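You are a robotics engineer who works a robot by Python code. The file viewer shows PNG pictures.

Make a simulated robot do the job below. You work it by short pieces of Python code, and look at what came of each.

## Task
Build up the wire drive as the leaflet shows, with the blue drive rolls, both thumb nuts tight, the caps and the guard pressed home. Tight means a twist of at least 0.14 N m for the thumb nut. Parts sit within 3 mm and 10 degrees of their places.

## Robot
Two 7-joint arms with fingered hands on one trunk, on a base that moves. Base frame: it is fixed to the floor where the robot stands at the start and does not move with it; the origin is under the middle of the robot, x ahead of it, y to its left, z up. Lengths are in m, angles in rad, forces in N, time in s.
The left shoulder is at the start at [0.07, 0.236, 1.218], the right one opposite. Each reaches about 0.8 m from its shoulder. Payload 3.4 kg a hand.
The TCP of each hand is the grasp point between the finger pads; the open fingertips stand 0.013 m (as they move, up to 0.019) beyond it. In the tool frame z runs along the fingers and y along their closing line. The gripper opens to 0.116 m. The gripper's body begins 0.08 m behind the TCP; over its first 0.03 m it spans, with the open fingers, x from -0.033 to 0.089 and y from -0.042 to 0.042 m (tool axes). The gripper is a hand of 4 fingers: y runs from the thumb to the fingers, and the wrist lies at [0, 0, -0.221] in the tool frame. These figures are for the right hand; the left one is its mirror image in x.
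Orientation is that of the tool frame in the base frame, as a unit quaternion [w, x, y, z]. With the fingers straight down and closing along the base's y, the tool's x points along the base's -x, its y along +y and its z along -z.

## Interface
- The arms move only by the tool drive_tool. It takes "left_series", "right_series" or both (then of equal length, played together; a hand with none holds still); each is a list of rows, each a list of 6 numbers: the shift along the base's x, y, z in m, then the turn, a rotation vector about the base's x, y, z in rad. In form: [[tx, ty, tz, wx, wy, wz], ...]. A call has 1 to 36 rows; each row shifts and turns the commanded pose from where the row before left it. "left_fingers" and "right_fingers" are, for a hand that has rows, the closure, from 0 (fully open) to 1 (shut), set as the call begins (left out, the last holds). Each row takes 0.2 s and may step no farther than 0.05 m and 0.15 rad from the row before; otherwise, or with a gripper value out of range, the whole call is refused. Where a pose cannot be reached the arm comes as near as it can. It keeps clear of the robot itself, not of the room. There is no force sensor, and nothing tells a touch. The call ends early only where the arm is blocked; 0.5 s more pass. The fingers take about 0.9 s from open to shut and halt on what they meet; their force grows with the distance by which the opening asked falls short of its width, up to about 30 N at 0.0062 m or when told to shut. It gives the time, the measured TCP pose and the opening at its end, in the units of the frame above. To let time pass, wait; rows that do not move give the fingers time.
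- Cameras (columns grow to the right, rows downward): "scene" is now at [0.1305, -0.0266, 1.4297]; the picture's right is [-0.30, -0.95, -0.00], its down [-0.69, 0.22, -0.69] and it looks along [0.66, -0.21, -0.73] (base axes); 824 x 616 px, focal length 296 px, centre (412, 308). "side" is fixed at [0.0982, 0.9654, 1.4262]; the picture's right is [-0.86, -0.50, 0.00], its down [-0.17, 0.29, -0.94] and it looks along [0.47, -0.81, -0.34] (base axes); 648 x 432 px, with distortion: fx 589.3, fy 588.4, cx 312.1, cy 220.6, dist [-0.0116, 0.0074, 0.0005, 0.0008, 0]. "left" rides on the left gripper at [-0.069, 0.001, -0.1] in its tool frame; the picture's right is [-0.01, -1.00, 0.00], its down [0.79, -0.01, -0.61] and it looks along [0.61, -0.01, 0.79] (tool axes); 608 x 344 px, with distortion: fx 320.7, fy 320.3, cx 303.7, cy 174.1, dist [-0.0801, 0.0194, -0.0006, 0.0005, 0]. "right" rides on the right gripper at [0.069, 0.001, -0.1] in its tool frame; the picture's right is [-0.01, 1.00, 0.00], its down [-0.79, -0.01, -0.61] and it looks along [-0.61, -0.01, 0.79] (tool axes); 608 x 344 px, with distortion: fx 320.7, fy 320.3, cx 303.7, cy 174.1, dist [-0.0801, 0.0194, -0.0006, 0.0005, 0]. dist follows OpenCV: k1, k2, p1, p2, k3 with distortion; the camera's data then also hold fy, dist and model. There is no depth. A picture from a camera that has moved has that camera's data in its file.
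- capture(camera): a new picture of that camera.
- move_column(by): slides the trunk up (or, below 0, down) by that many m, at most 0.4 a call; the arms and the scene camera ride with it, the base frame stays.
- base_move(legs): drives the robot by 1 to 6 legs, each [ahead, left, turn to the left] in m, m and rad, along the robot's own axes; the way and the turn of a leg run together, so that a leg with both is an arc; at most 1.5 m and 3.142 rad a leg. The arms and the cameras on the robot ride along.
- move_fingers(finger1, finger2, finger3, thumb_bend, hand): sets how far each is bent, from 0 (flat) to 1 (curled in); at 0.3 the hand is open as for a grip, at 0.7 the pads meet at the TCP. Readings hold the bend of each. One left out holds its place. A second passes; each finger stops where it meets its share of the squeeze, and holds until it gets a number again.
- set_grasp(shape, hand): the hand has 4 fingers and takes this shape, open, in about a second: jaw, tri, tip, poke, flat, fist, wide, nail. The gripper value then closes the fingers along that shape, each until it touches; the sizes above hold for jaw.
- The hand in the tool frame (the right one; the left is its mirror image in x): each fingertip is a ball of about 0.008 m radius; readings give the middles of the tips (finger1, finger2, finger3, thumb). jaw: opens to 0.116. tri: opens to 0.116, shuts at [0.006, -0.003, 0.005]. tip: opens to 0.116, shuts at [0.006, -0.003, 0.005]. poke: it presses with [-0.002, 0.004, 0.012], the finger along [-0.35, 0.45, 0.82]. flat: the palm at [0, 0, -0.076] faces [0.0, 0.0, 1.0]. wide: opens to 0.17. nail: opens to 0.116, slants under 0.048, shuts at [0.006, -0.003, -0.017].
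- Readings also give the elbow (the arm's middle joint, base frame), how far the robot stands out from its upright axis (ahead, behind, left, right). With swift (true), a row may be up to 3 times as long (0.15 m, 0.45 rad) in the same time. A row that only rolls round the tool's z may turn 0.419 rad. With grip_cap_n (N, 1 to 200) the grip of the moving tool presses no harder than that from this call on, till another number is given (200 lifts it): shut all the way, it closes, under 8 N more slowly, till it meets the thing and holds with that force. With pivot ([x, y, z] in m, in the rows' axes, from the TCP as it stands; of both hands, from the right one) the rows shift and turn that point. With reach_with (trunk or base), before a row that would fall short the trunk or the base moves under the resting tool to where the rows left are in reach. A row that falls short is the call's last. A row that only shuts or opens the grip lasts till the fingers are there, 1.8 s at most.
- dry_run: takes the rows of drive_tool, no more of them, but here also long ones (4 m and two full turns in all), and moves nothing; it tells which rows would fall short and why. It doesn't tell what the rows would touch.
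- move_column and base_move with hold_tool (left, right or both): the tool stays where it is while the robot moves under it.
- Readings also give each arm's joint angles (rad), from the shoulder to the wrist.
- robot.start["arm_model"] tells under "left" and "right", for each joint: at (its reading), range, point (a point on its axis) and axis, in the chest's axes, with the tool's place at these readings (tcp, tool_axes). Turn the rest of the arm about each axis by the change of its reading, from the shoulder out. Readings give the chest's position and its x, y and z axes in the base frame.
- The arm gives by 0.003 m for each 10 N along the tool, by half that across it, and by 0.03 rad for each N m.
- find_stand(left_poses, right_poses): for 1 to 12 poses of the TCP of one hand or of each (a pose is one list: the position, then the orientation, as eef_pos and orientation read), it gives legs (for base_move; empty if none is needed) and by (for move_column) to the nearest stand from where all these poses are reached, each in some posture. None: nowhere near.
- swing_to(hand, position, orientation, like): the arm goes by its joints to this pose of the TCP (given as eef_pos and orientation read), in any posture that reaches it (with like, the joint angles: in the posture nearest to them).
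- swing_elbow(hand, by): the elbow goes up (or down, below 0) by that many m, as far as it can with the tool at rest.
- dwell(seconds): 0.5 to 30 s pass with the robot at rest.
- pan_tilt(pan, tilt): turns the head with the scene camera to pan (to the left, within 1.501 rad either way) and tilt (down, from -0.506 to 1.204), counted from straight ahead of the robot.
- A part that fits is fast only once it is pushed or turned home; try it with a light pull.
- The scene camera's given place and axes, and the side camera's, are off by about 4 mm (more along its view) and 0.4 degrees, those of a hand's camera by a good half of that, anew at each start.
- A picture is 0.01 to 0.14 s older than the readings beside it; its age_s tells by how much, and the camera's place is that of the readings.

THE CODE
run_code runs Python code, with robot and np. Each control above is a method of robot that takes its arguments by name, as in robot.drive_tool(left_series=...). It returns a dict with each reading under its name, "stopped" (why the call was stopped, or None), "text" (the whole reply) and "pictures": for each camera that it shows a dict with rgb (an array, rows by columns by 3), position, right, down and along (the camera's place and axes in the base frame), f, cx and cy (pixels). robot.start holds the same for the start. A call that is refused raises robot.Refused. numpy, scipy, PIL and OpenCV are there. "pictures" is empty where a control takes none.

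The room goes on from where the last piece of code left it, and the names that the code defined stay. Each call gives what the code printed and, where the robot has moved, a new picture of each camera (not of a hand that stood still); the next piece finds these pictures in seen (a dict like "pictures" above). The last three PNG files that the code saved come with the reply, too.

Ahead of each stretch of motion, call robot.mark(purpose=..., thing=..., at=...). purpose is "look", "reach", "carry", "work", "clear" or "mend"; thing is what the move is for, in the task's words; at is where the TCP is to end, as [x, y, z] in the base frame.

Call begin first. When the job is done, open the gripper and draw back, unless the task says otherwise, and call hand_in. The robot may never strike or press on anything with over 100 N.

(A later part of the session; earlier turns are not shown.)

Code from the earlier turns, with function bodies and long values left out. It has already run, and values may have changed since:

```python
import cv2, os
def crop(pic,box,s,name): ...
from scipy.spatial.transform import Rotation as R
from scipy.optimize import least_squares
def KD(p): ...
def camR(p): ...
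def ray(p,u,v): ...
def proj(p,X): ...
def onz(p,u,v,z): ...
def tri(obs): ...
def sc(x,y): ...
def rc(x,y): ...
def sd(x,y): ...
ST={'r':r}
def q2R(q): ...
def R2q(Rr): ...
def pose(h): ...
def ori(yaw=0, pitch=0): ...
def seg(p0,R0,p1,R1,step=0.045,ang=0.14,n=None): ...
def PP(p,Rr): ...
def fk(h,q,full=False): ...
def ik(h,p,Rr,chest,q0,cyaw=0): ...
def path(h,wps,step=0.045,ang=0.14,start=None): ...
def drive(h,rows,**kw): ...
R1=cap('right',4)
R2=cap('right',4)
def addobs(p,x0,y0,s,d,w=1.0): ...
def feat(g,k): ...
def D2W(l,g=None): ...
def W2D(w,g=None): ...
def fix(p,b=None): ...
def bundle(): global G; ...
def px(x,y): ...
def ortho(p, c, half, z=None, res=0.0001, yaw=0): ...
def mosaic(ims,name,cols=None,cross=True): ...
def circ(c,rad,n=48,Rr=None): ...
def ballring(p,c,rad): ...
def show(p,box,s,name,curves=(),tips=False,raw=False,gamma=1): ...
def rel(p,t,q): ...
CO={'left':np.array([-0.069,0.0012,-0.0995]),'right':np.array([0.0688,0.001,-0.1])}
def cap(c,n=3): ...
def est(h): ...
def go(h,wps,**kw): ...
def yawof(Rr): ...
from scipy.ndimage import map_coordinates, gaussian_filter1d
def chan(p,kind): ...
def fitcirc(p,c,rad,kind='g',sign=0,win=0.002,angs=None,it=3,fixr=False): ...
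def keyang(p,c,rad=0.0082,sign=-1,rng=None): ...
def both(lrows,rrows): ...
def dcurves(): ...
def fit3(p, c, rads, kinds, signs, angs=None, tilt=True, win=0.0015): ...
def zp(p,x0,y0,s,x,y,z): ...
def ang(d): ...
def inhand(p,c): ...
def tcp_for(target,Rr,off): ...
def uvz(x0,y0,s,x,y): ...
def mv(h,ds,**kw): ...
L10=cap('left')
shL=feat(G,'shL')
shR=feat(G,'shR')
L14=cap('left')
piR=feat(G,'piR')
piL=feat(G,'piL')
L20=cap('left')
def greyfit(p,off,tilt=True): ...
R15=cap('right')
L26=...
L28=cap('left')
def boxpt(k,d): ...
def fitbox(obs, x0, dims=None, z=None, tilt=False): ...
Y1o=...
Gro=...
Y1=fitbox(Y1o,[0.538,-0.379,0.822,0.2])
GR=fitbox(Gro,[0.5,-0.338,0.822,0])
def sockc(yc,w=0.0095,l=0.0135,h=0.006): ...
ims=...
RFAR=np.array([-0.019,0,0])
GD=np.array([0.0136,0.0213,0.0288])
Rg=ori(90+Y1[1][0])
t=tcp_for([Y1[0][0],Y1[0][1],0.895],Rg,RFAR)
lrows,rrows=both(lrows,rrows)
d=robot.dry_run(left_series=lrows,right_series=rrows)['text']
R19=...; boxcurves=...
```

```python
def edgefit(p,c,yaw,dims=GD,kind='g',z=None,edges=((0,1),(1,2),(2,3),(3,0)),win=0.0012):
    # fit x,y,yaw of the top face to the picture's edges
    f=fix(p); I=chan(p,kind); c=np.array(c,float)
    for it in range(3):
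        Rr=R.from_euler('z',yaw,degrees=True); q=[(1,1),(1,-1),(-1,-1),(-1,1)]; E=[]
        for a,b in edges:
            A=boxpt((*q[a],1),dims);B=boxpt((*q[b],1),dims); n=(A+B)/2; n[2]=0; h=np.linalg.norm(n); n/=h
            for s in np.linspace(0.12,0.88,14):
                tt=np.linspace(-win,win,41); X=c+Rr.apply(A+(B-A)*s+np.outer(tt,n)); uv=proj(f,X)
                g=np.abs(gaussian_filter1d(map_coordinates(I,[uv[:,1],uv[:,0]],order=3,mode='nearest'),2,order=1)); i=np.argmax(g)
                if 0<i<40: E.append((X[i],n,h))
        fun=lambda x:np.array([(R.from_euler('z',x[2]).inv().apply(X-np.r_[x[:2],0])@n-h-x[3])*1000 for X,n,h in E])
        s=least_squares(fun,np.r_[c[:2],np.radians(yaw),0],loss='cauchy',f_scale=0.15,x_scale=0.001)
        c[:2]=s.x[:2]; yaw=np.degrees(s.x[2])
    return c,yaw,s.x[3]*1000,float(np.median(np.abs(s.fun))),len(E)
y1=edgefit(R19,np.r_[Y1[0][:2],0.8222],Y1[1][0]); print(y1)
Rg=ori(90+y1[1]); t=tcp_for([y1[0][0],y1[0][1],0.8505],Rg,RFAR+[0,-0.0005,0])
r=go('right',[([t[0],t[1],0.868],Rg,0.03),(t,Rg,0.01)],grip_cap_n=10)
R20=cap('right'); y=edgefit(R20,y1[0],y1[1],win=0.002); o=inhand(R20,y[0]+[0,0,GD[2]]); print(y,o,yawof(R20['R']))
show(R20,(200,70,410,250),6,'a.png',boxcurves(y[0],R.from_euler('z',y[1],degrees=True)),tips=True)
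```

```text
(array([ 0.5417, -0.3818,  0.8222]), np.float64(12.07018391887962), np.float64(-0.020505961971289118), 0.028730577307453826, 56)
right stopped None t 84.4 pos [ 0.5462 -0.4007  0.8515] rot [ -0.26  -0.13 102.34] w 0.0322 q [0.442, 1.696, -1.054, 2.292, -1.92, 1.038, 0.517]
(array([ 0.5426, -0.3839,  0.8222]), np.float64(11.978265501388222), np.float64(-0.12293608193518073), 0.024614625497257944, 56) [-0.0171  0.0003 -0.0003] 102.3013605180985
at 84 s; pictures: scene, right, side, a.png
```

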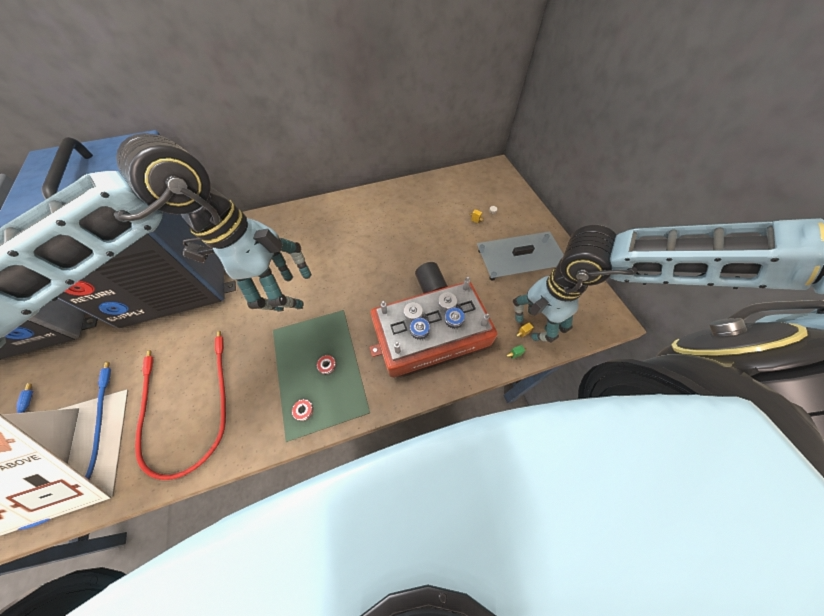

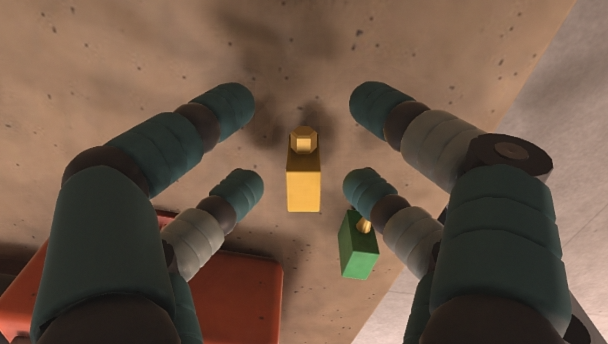

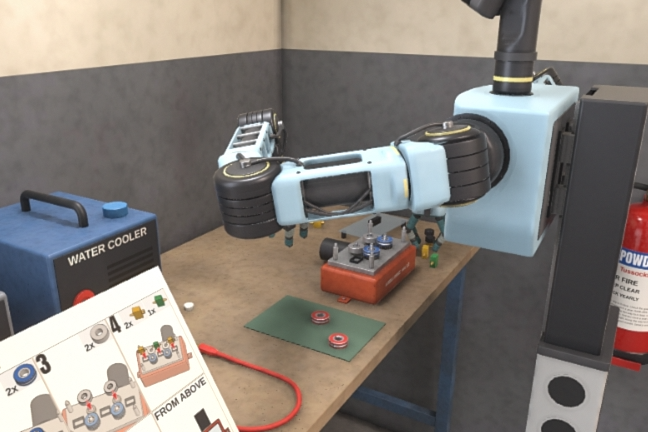

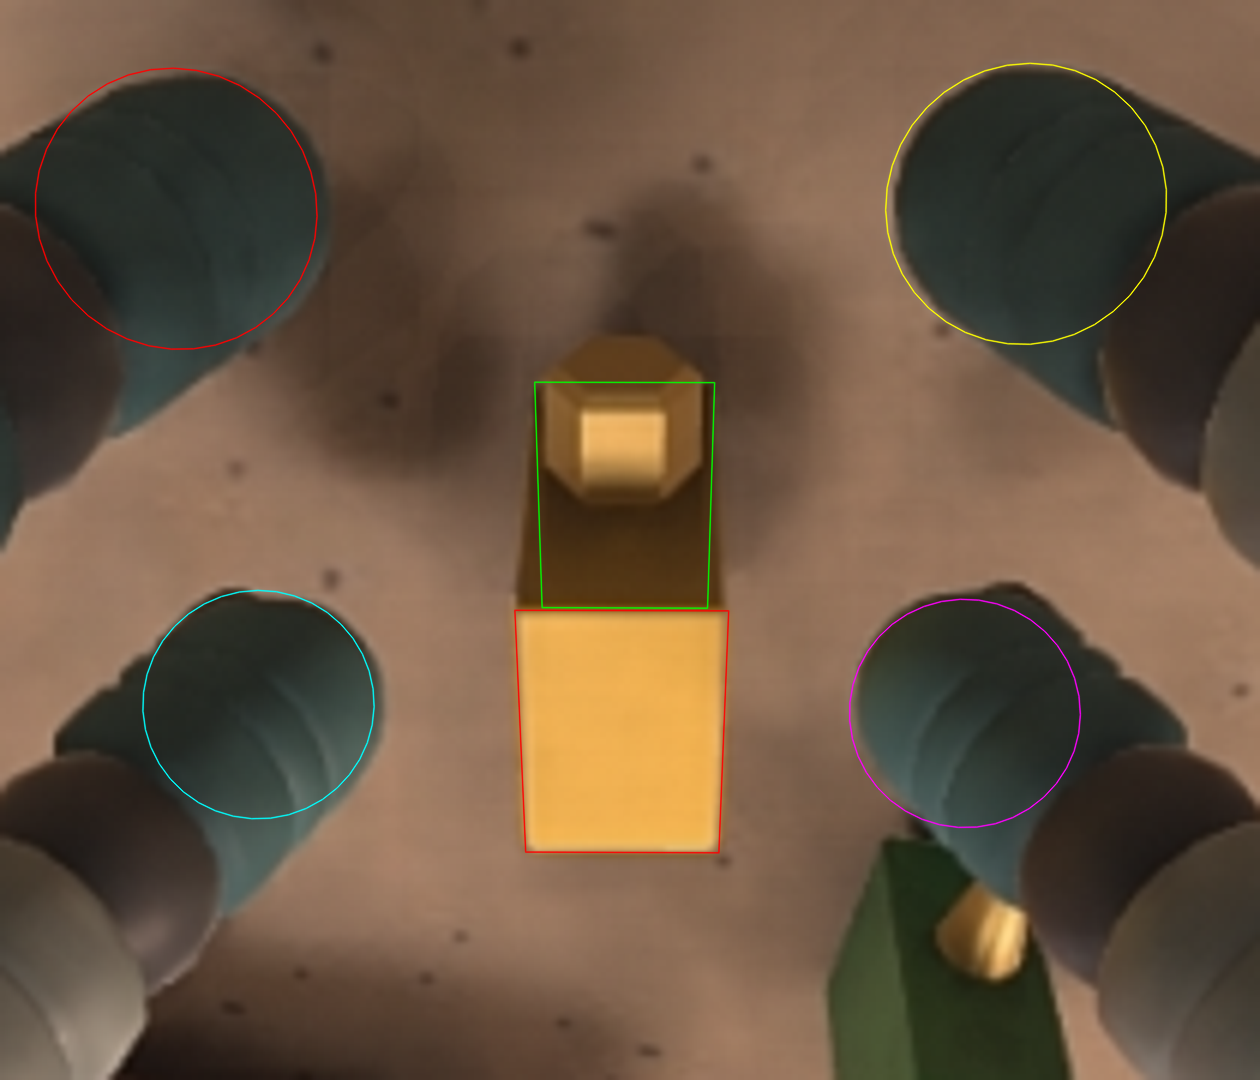

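```python
def fingers(h,**kw):
    r=robot.move_fingers(hand=h,**kw); ST['r']=r
    print(h,'t',r['time'],r['stopped'],'bend',r[h+'_bend'],r[h+'_fingertips'],r[h+'_eef_pos']); return r
r=fingers('right',finger2=0.70,finger3=0.70)
R21=cap('right')
show(R21,(200,70,410,250),6,'a.png',boxcurves(y[0],R.from_euler('z',y[1],degrees=True)),tips=True)
```

```text
right t 85.7 None bend [0.59, 0.65, 0.65, 0.59] [[0.0192, 0.0238, 0.0045], [-0.0184, 0.0135, 0.006], [-0.0185, -0.0141, 0.0057], [0.0194, -0.0251, 0.0041]] [0.5451, -0.4003, 0.8515]
at 86 s; pictures: scene, side, a.png
```

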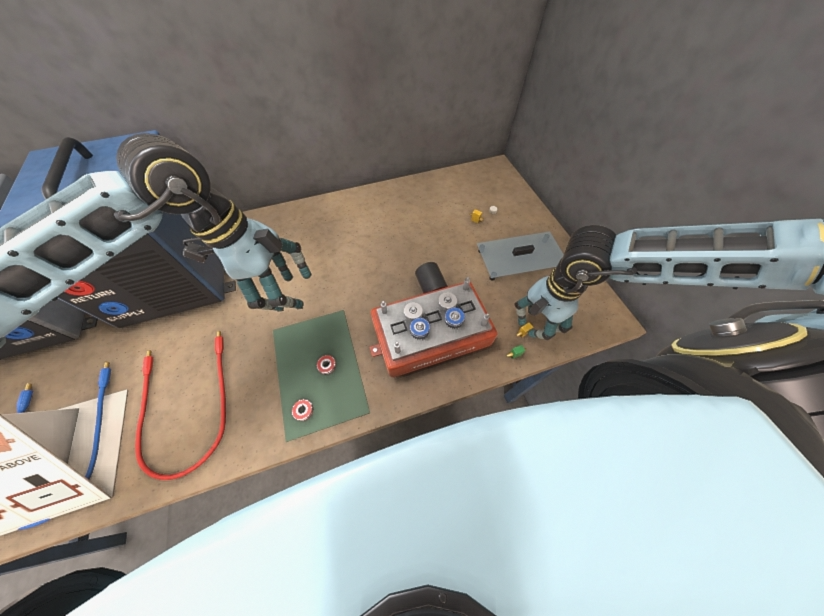

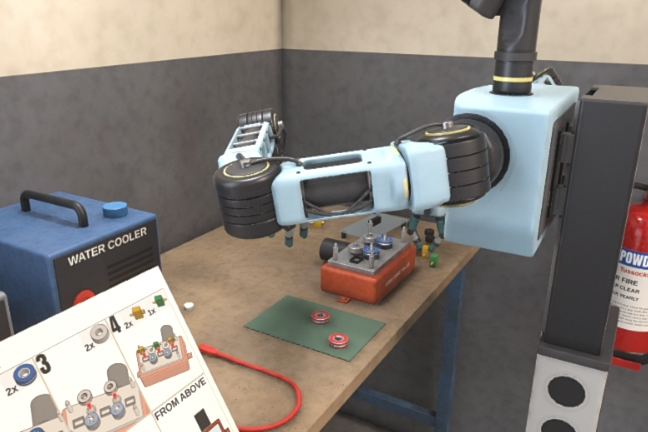

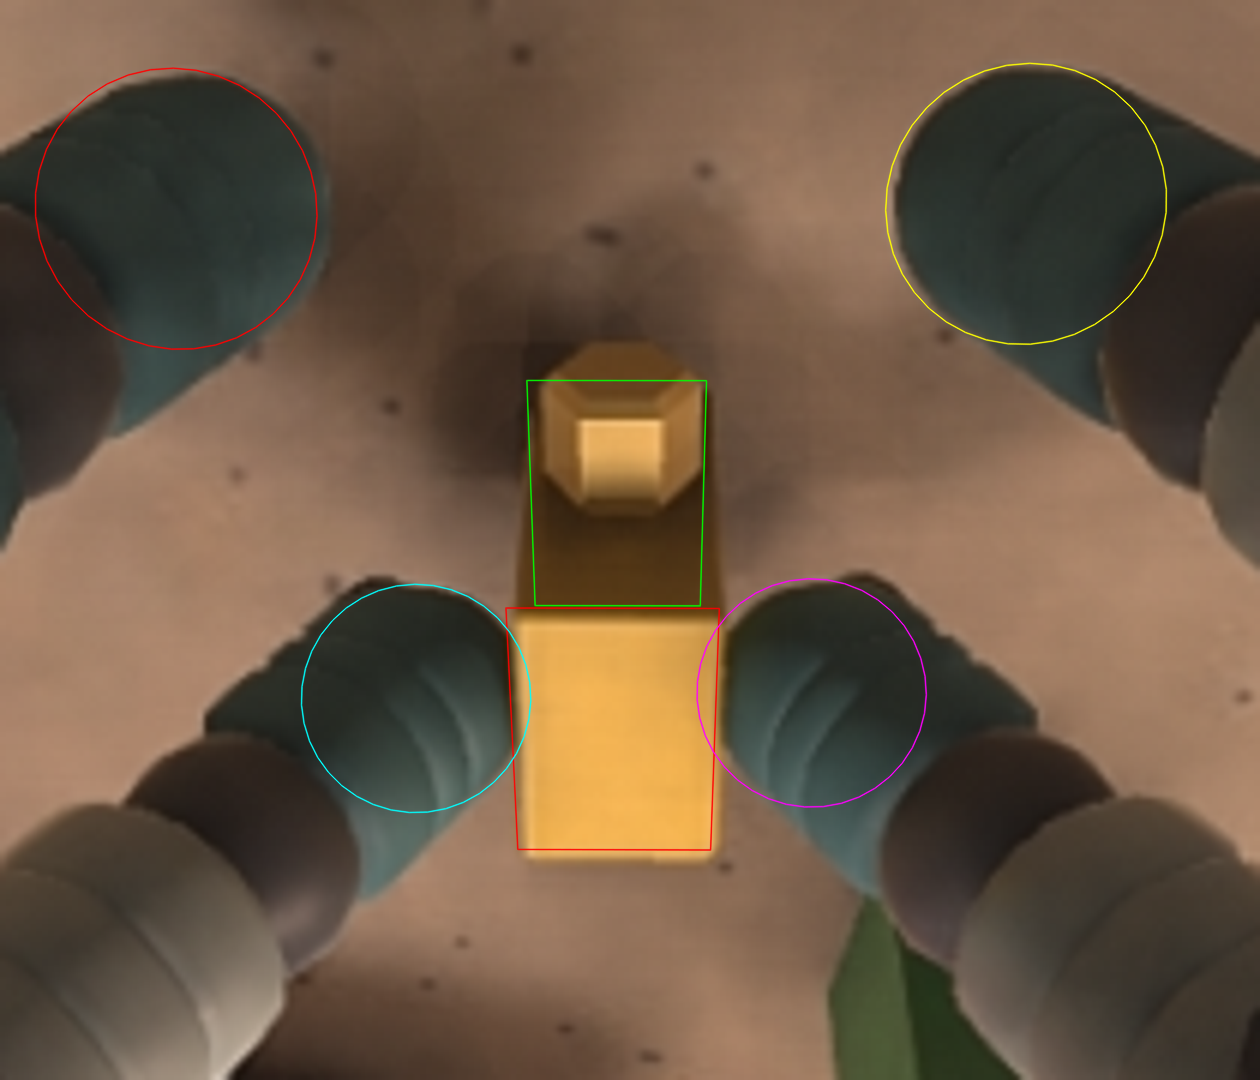

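```python
y=edgefit(R21,y[0]+[0,0.001,-0.001],y[1],win=0.002); offb=inhand(R21,y[0]); dyaw=yawof(R21['R'])-y[1]; print(y,offb,dyaw)
SOC={k:D2W([0.0004,v,0]) for k,v in (('R',-0.0725),('C',0.0),('L',0.0725))}; gy=np.degrees(G['yaw'])
Rp=ori(gy+dyaw); t=tcp_for(SOC['R']+[0,0,0.04],Rp,offb); p0=est('right')[0]
wps=[(p0+[0.002,0,0.03],None,0.015),([0.575,-0.375,0.955],ori(97)),([0.60,-0.31,0.975],ori(91)),(t,Rp,0.025)]
print(robot.dry_run(right_series=path('right',wps))['text'])
robot.mark(purpose="carry", thing="yellow wire guide", at=[float(t[0]),float(t[1]),0.924])
r=go('right',wps)
R22=cap('right');L30=cap('left')
def sockcurves(k,h=0.007):
    Rr=R.from_euler('z',G['yaw']); q=[(1,1),(1,-1),(-1,-1),(-1,1),(1,1)]
    return [np.array([SOC[k]+Rr.apply([a*w,b*l,z]) for a,b in q]) for w,l,z in ((0.0102,0.0141,0),(0.0076,0.0115,0))]
cb=R22['tcp']+R22['R'].apply(offb); print(cb,SOC['R'],r['right_fingertips'])
show(R22,(220,70,390,230),7.5,'a.png',boxcurves(cb,R.from_euler('z',yawof(R22['R'])-dyaw,degrees=True))+sockcurves('R'),gamma=0.7)
```

```text
(array([ 0.5418, -0.3822,  0.8212]), np.float64(12.272017302591204), np.float64(-0.004029875722386533), 0.008806722456912082, 56) [-0.0189  0.0003  0.0298] 89.9915067009536
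every row is in reach
right fingertips at the last pose, as now bent (base frame): [[0.583, -0.3, 0.959], [0.594, -0.262, 0.958], [0.622, -0.263, 0.958], [0.631, -0.301, 0.959]]
right stopped None t 88.1 pos [ 0.6071 -0.2812  0.966 ] rot [ 0.    0.25 89.03] w 0.0335 q [0.773, 1.187, -0.841, 2.321, -1.794, 1.737, 1.03]
[ 0.6078 -0.2625  0.9362] [ 0.6079 -0.2624  0.8944] [[0.0192, 0.0238, 0.0045], [-0.0188, 0.0128, 0.0062], [-0.0185, -0.0141, 0.0057], [0.0194, -0.0251, 0.0041]]
at 88 s; pictures: scene, right, side, a.png
```

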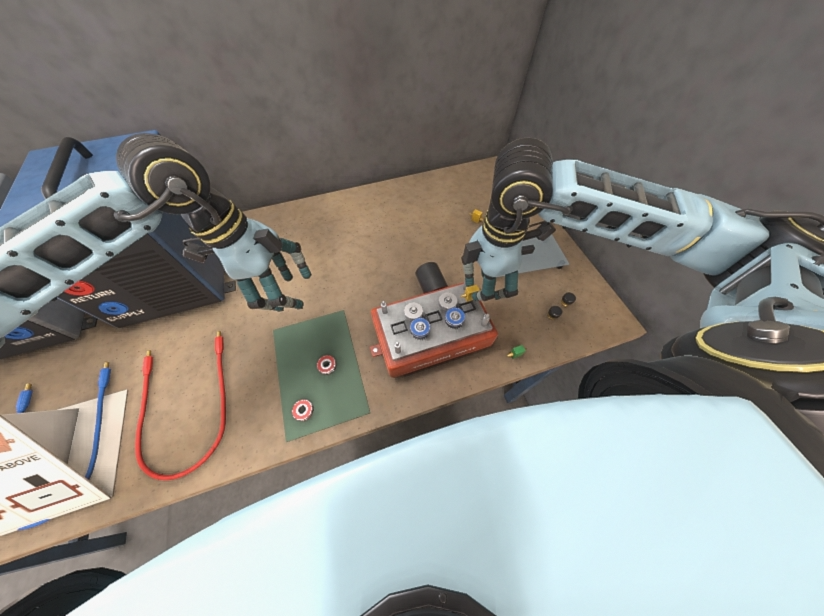

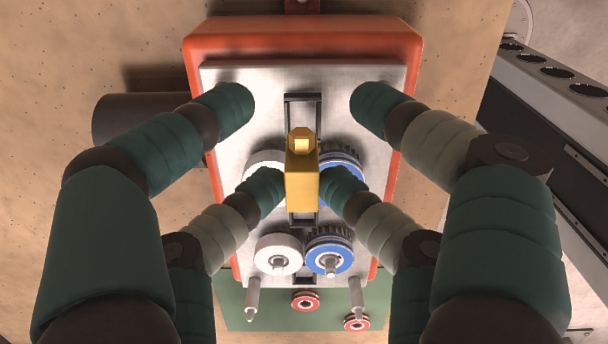

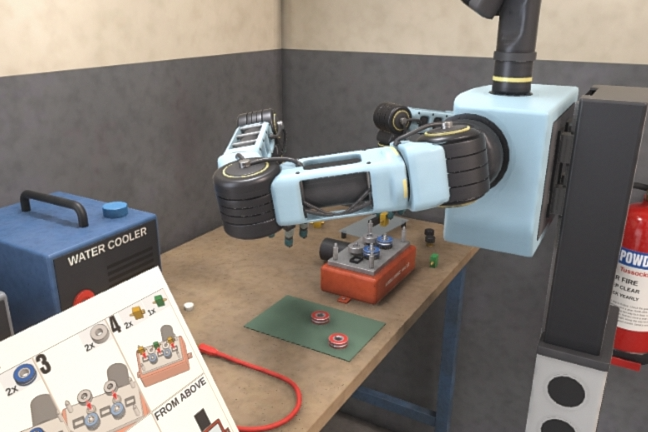

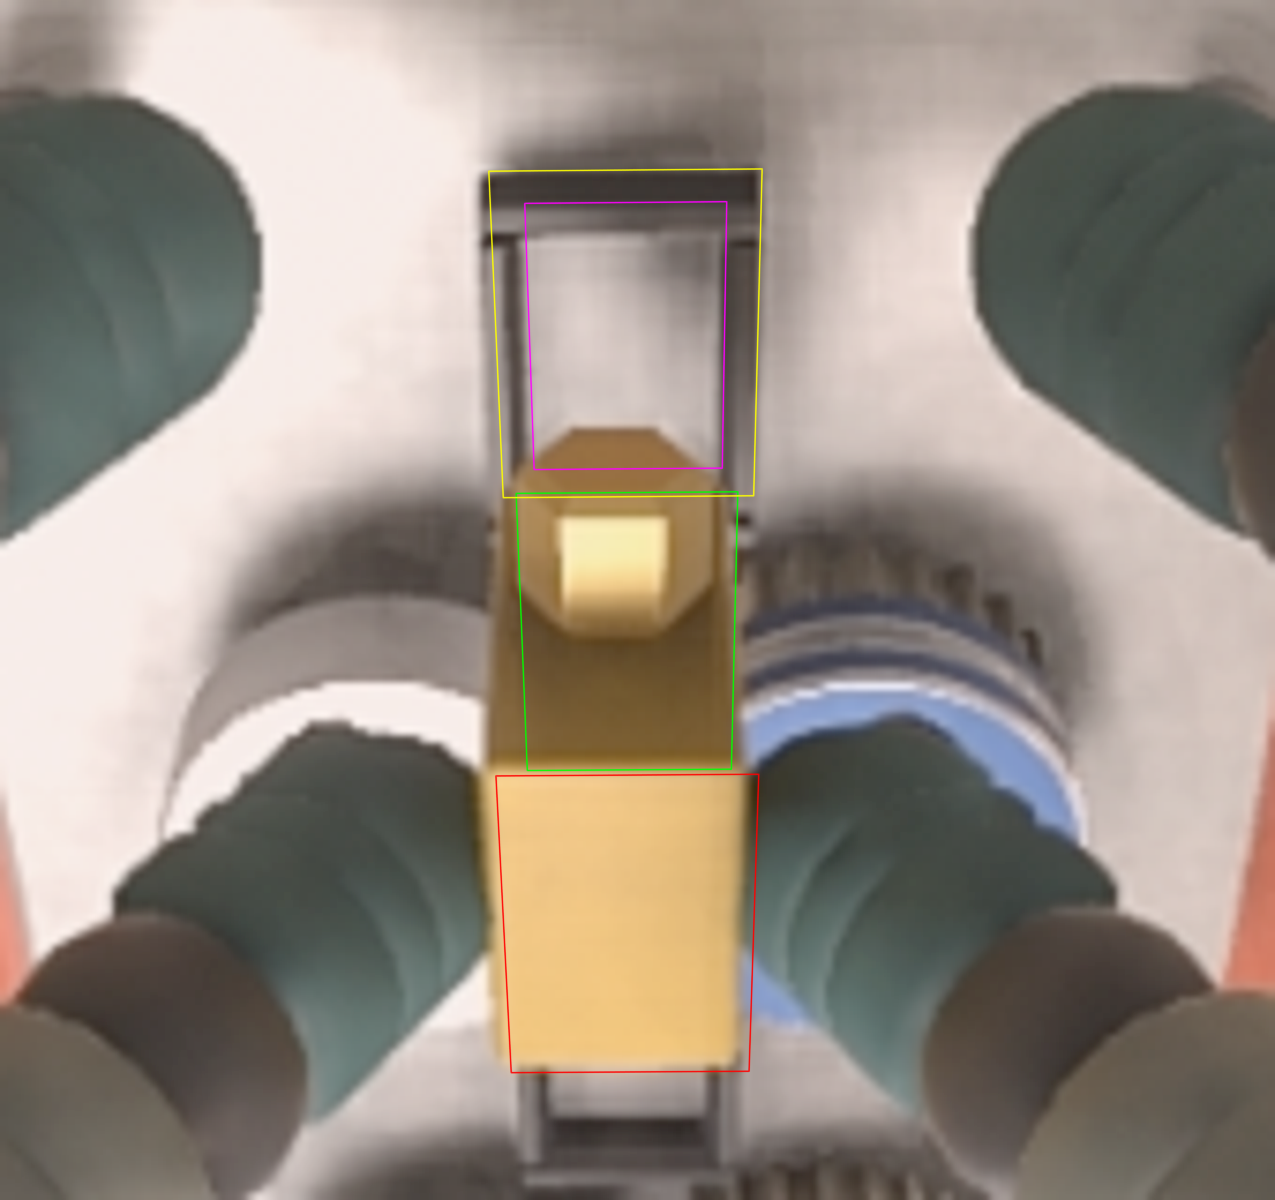

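```python
offb=offb+R22['R'].inv().apply([0.0007,-0.0003,0])
r=mv('right',[[-0.0003,0.0007,-0.012],[0,0,-0.012],[0,0,-0.008]])
R23=cap('right');L31=cap('left')
cb=R23['tcp']+R23['R'].apply(offb); print(cb,SOC['R'])
show(R23,(250,95,360,225),9,'a.png',boxcurves(cb,R.from_euler('z',yawof(R23['R'])-dyaw,degrees=True))+sockcurves('R'),gamma=0.7)
```

```text
right stopped None t 89.1 pos [ 0.6067 -0.2791  0.9327] rot [ 0.    0.   89.03] w 0.0335 q [0.712, 1.175, -0.894, 2.297, -1.885, 1.665, 1.018]
[ 0.6087 -0.261   0.9033] [ 0.6079 -0.2624  0.8944]
at 89 s; pictures: scene, right, side, a.png
```

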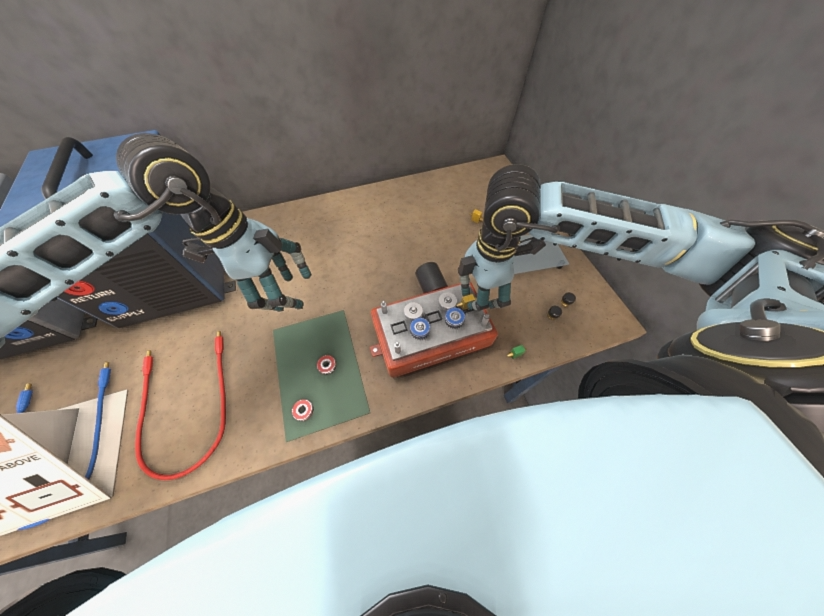

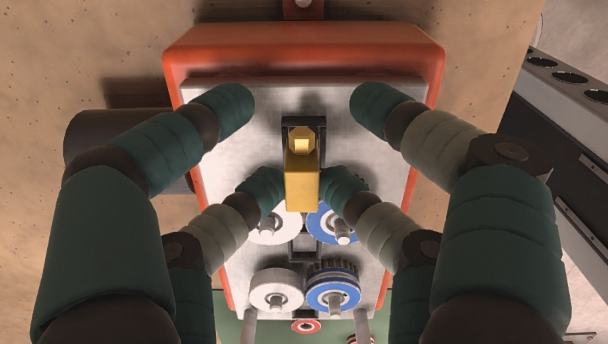

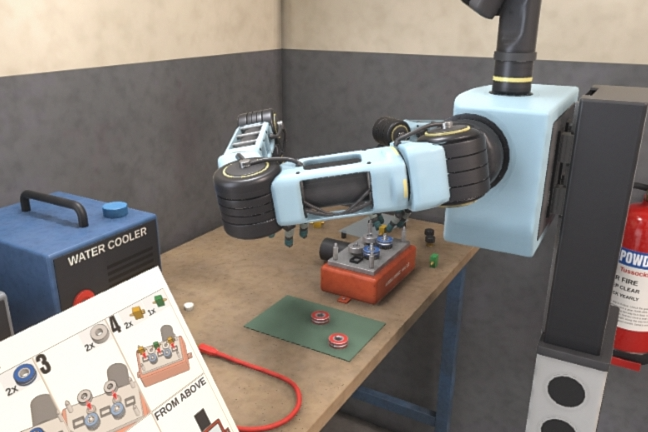

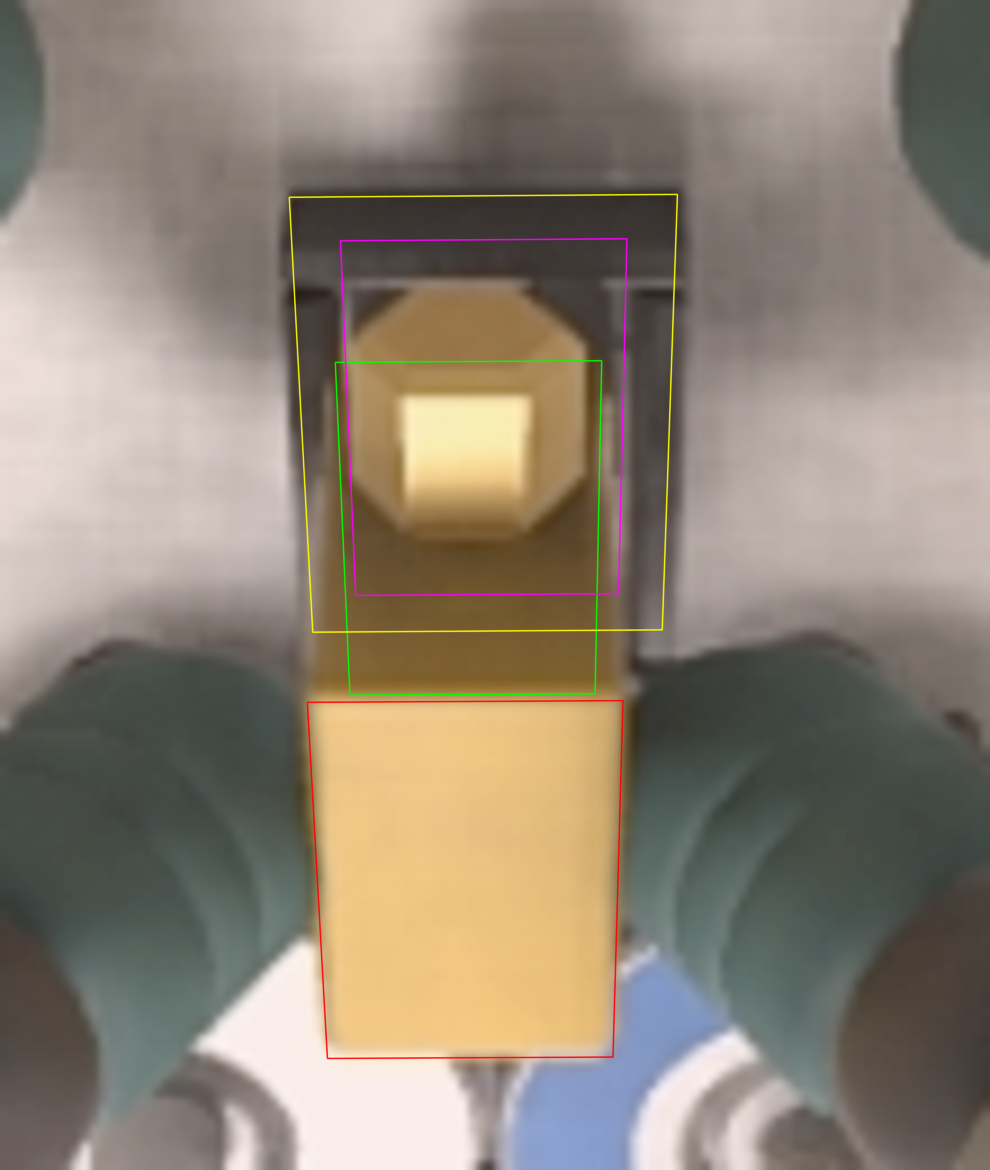

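```python
r=mv('right',[[-0.0008,-0.0012,0],[0,0,-0.002],[0,0,-0.002],[0,0,-0.002],[0,0,-0.002],[0,0,-0.002]])
R24=cap('right');L32=cap('left')
cb=R24['tcp']+R24['R'].apply(offb); print(cb,SOC['R'],r['right_fingertips'])
show(R24,(250,95,360,225),9,'a.png',boxcurves(cb,R.from_euler('z',yawof(R24['R'])-dyaw,degrees=True))+sockcurves('R'),gamma=0.7)
show(L32,(270,220,380,310),10,'b.png',boxcurves(SOC['R'],R.from_euler('z',G['yaw'])))
```

```text
right stopped None t 90.5 pos [ 0.6055 -0.2807  0.9234] rot [ 0.    0.13 89.19] w 0.0335 q [0.691, 1.185, -0.904, 2.292, -1.908, 1.635, 1.007]
[ 0.6066 -0.2631  0.8943] [ 0.6079 -0.2624  0.8944] [[0.0192, 0.0238, 0.0045], [-0.0189, 0.0101, 0.0054], [-0.0189, -0.0112, 0.0047], [0.0194, -0.0251, 0.0041]]
at 91 s; pictures: scene, right, side, a.png, b.png
```

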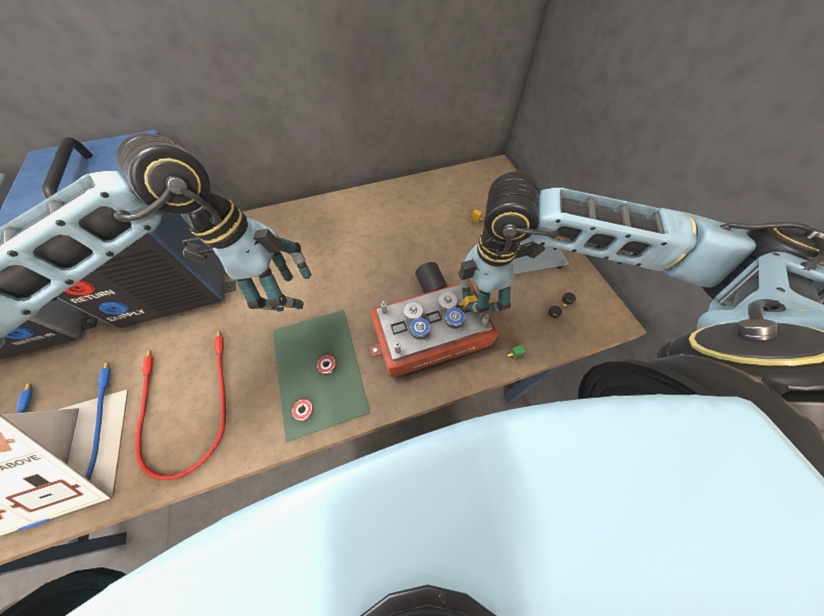

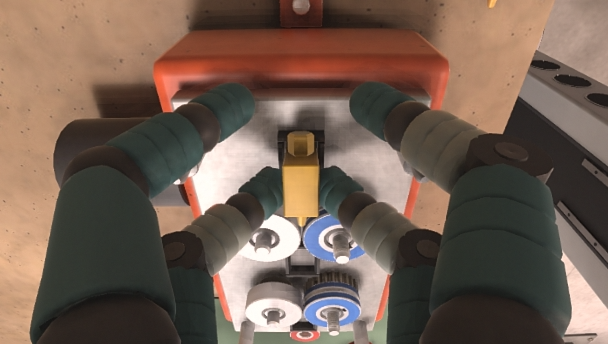

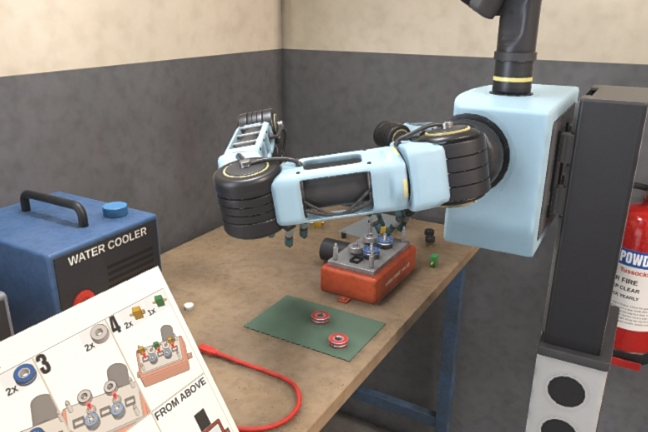

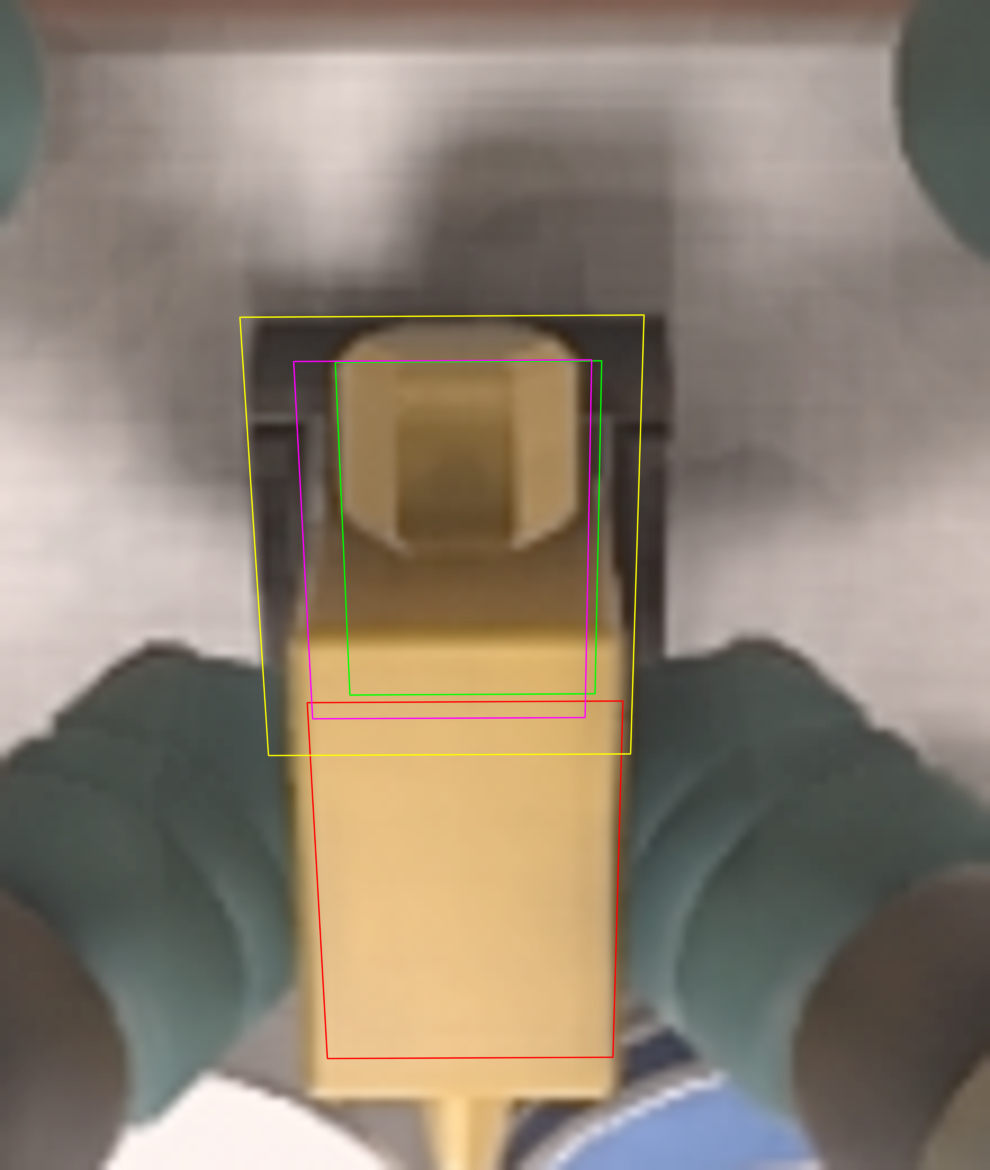

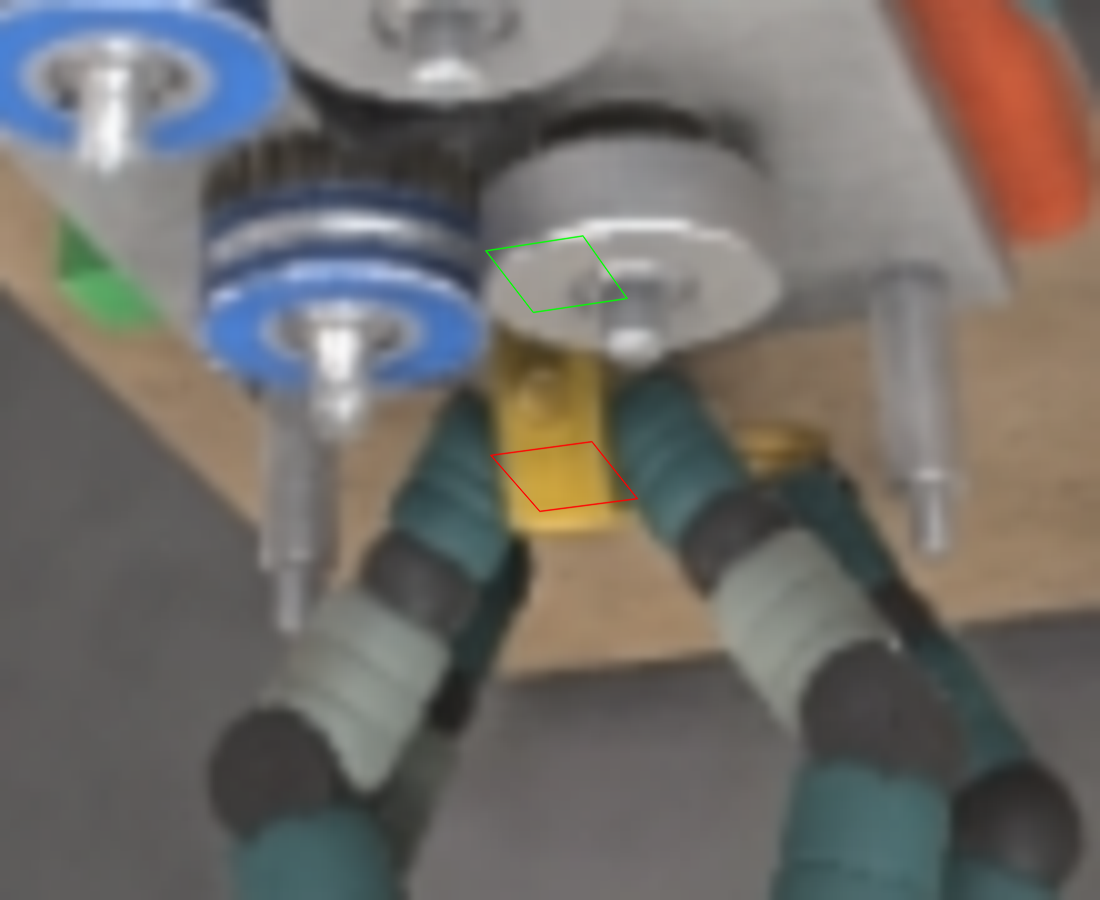

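```python
ob=[(R24,250,95,9,{(1,-1,1):(290,637),(-1,-1,1):(626,637),(-1,1,1):(616,1098),(1,1,1):(307,1098)}),
    (L32,270,220,10,{(-1,1,1):(510,531),(1,1,1):(615,522)})]
fb=fitbox(ob,[0.607,-0.255,0.897,0],dims=GD,tilt=True); print(fb)
Rb=R.from_euler('zyx',fb[1],degrees=True)
for k in ((0,1,0),(0,-1,0),(0,0,1)): print(k,(W2D(fb[0]+Rb.apply(boxpt(k,GD)))-[0,-0.0725,0])*1000)
print('pinch',(W2D(R24['tcp']+R24['R'].apply([-0.019,0,0.005]))-[0,-0.0725,0])*1000)
ims=[ortho(p,SOC[k],0.02,z=G['z']+dz,res=0.00008,yaw=G['yaw']) for dz in (0.0,0.007) for p,k in ((R2,'R'),(L20,'R'),(L26,'L'))]
for im in ims:
    for k in range(0,500,25):
        cv2.line(im,(k,0),(k,8 if k%125 else 20),(255,0,0),1);cv2.line(im,(0,k),(8 if k%125 else 20,k),(255,0,0),1)
mosaic([(255*(i/255.)**0.7).astype(np.uint8) for i in ims],'a.png',3)
show(R24,(240,95,370,250),8,'b.png',boxcurves(fb[0],Rb),gamma=0.6)
show(L32,(270,220,380,310),10,'c.png',boxcurves(fb[0],Rb))
```

```text
(array([ 0.6073, -0.26  ,  0.901 ]), array([-1.2999, -1.0486, 17.4081]), array([0.0136, 0.0213, 0.0288]), 0.5175067660084202)
(0, 1, 0) [-0.1171 12.5736  9.7774]
(0, -1, 0) [-0.2995 -7.7479  3.3982]
(0, 0, 1) [-0.6078 -6.2088 34.0641]
pinch [-1.3438 -0.3473 24.721 ]
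at 91 s; pictures: a.png, b.png, c.png
```

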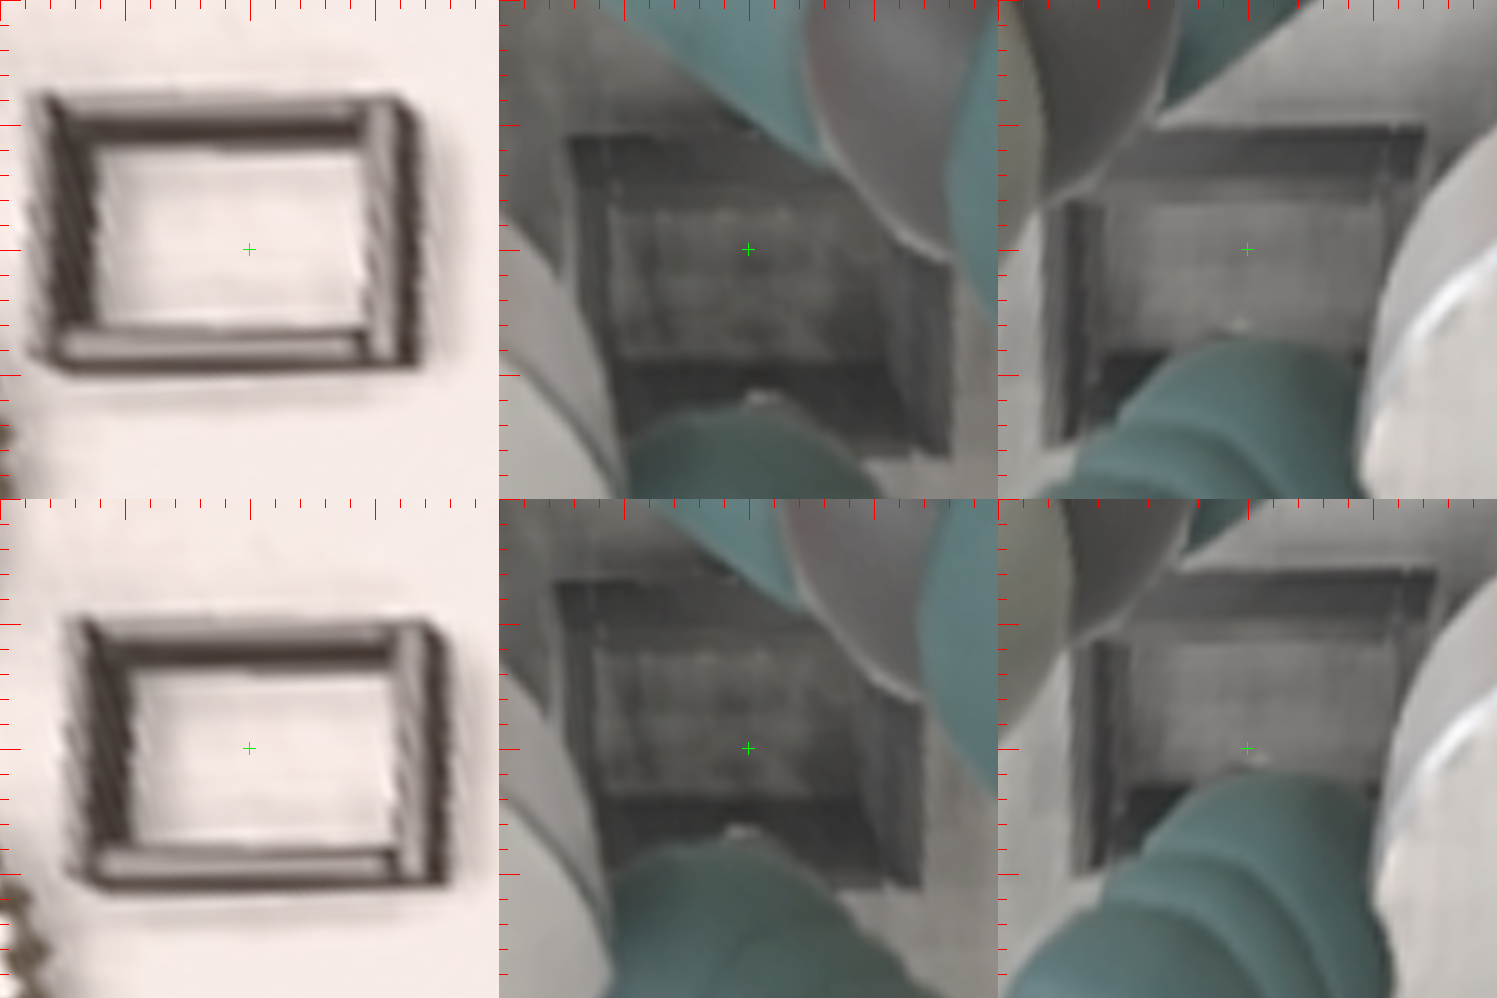

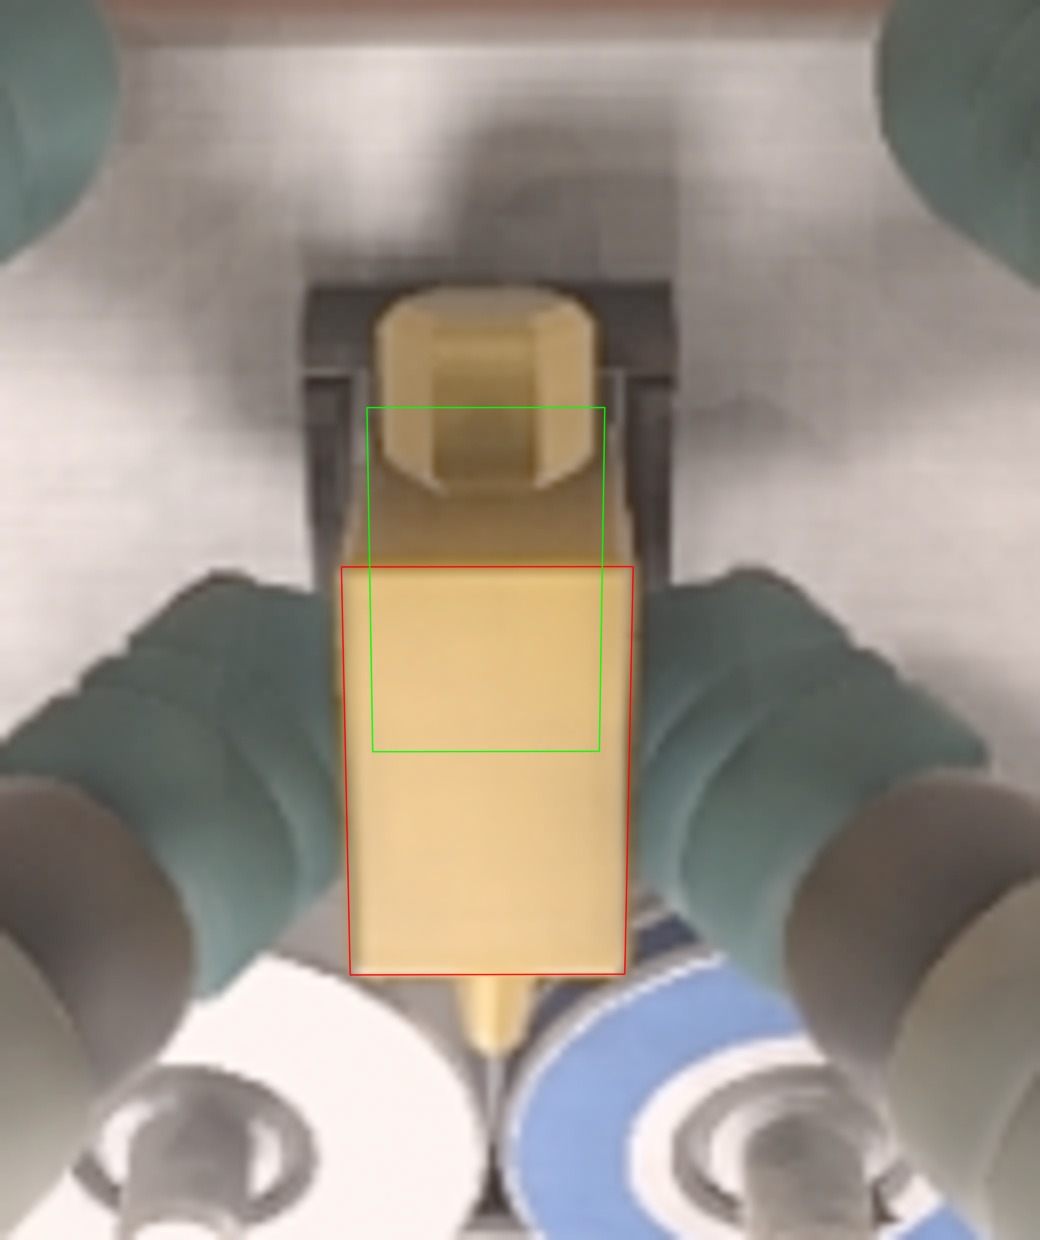

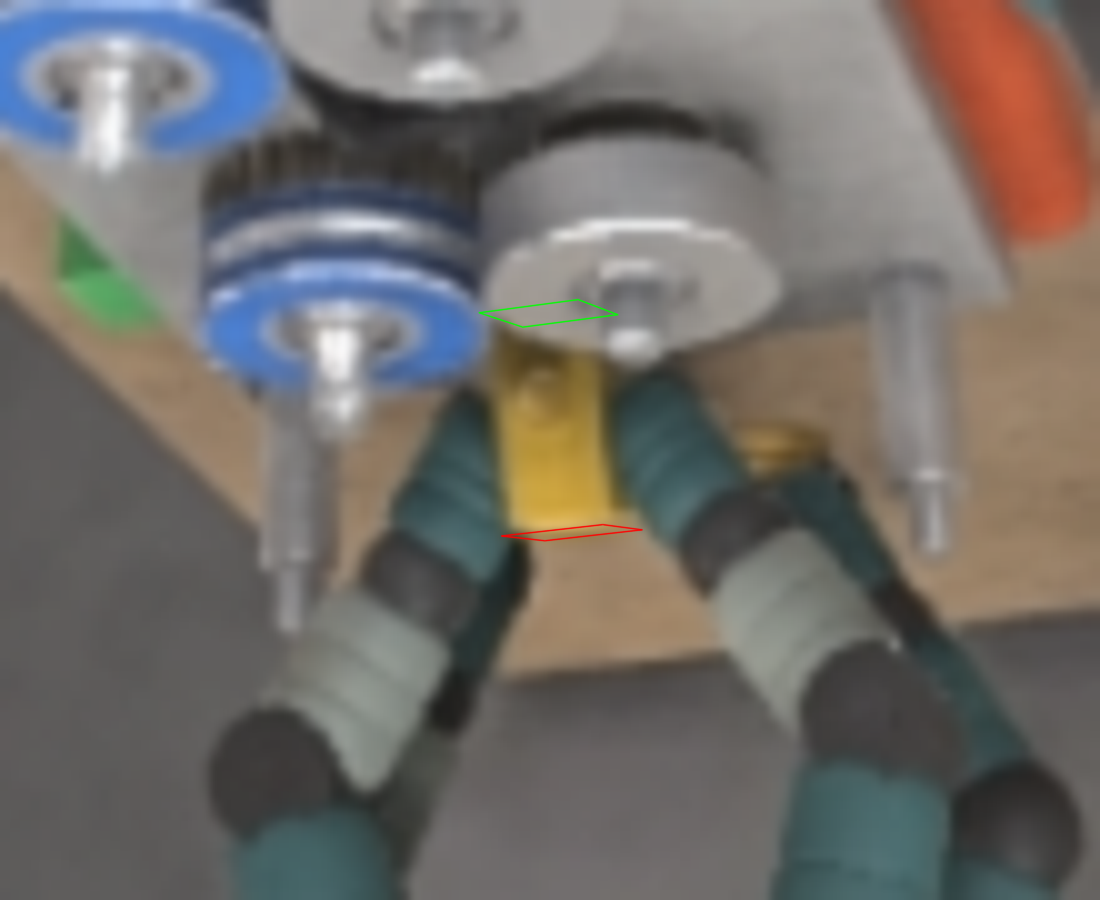

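```python
nt=tri([(fix(L28),*uvz(535,175,14,172,537)),(fix(R1),*uvz(250,120,14,563,608)),(fix(R15),*uvz(280,40,11,302,598))])
Ry=R.from_euler('z',12.2,degrees=True); NOSE=Ry.inv().apply(nt[0]-[0.5417,-0.3817,0.8222]); print(nt,NOSE)
NOSE[0]=0
# re-register both pictures to the drive
def reg(p,obs,sig=(0.0008,0.002)):
    f0=fix(p)
    def mk(x):
        q=dict(p); q['position']=np.array(p['position'])+x[:3]; M=R.from_rotvec(x[3:]).as_matrix()@camR(p); q['right'],q['down'],q['along']=M.T
        if 'tcp' in p: q['R']=R.from_rotvec(x[3:])*p['R']; q['tcp']=q['position']-q['R'].apply(CO[p['cam']])
        return q
    def f(x):
        q=fix(mk(x)); return np.r_[np.concatenate([(proj(q,X)[0]-uv)/0.4 for X,uv in obs]),x[:3]/sig[0],x[3:]/sig[1]]
    s=least_squares(f,np.zeros(6),x_scale=0.001,loss='soft_l1'); print('reg',s.x[:3]*1000,np.degrees(s.x[3:]),np.round(s.fun[:-6]*0.4,1)); return mk(s.x)
show(R24,(160,80,450,344),4.5,'a.png',dcurves()+sockcurves('C')+[circ([k[0],k[1],0.9145],0.0184) for k in (shL,shR,piL,piR)])
show(L32,(230,160,390,310),8,'b.png',dcurves()+sockcurves('L'))
```

```text
(array([ 0.5373, -0.3595,  0.8364]), [[-0.5, -0.1], [-0.2, 0.2], [0.1, 0.1]]) [0.0004 0.0227 0.0142]
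at 91 s; pictures: a.png, b.png
```

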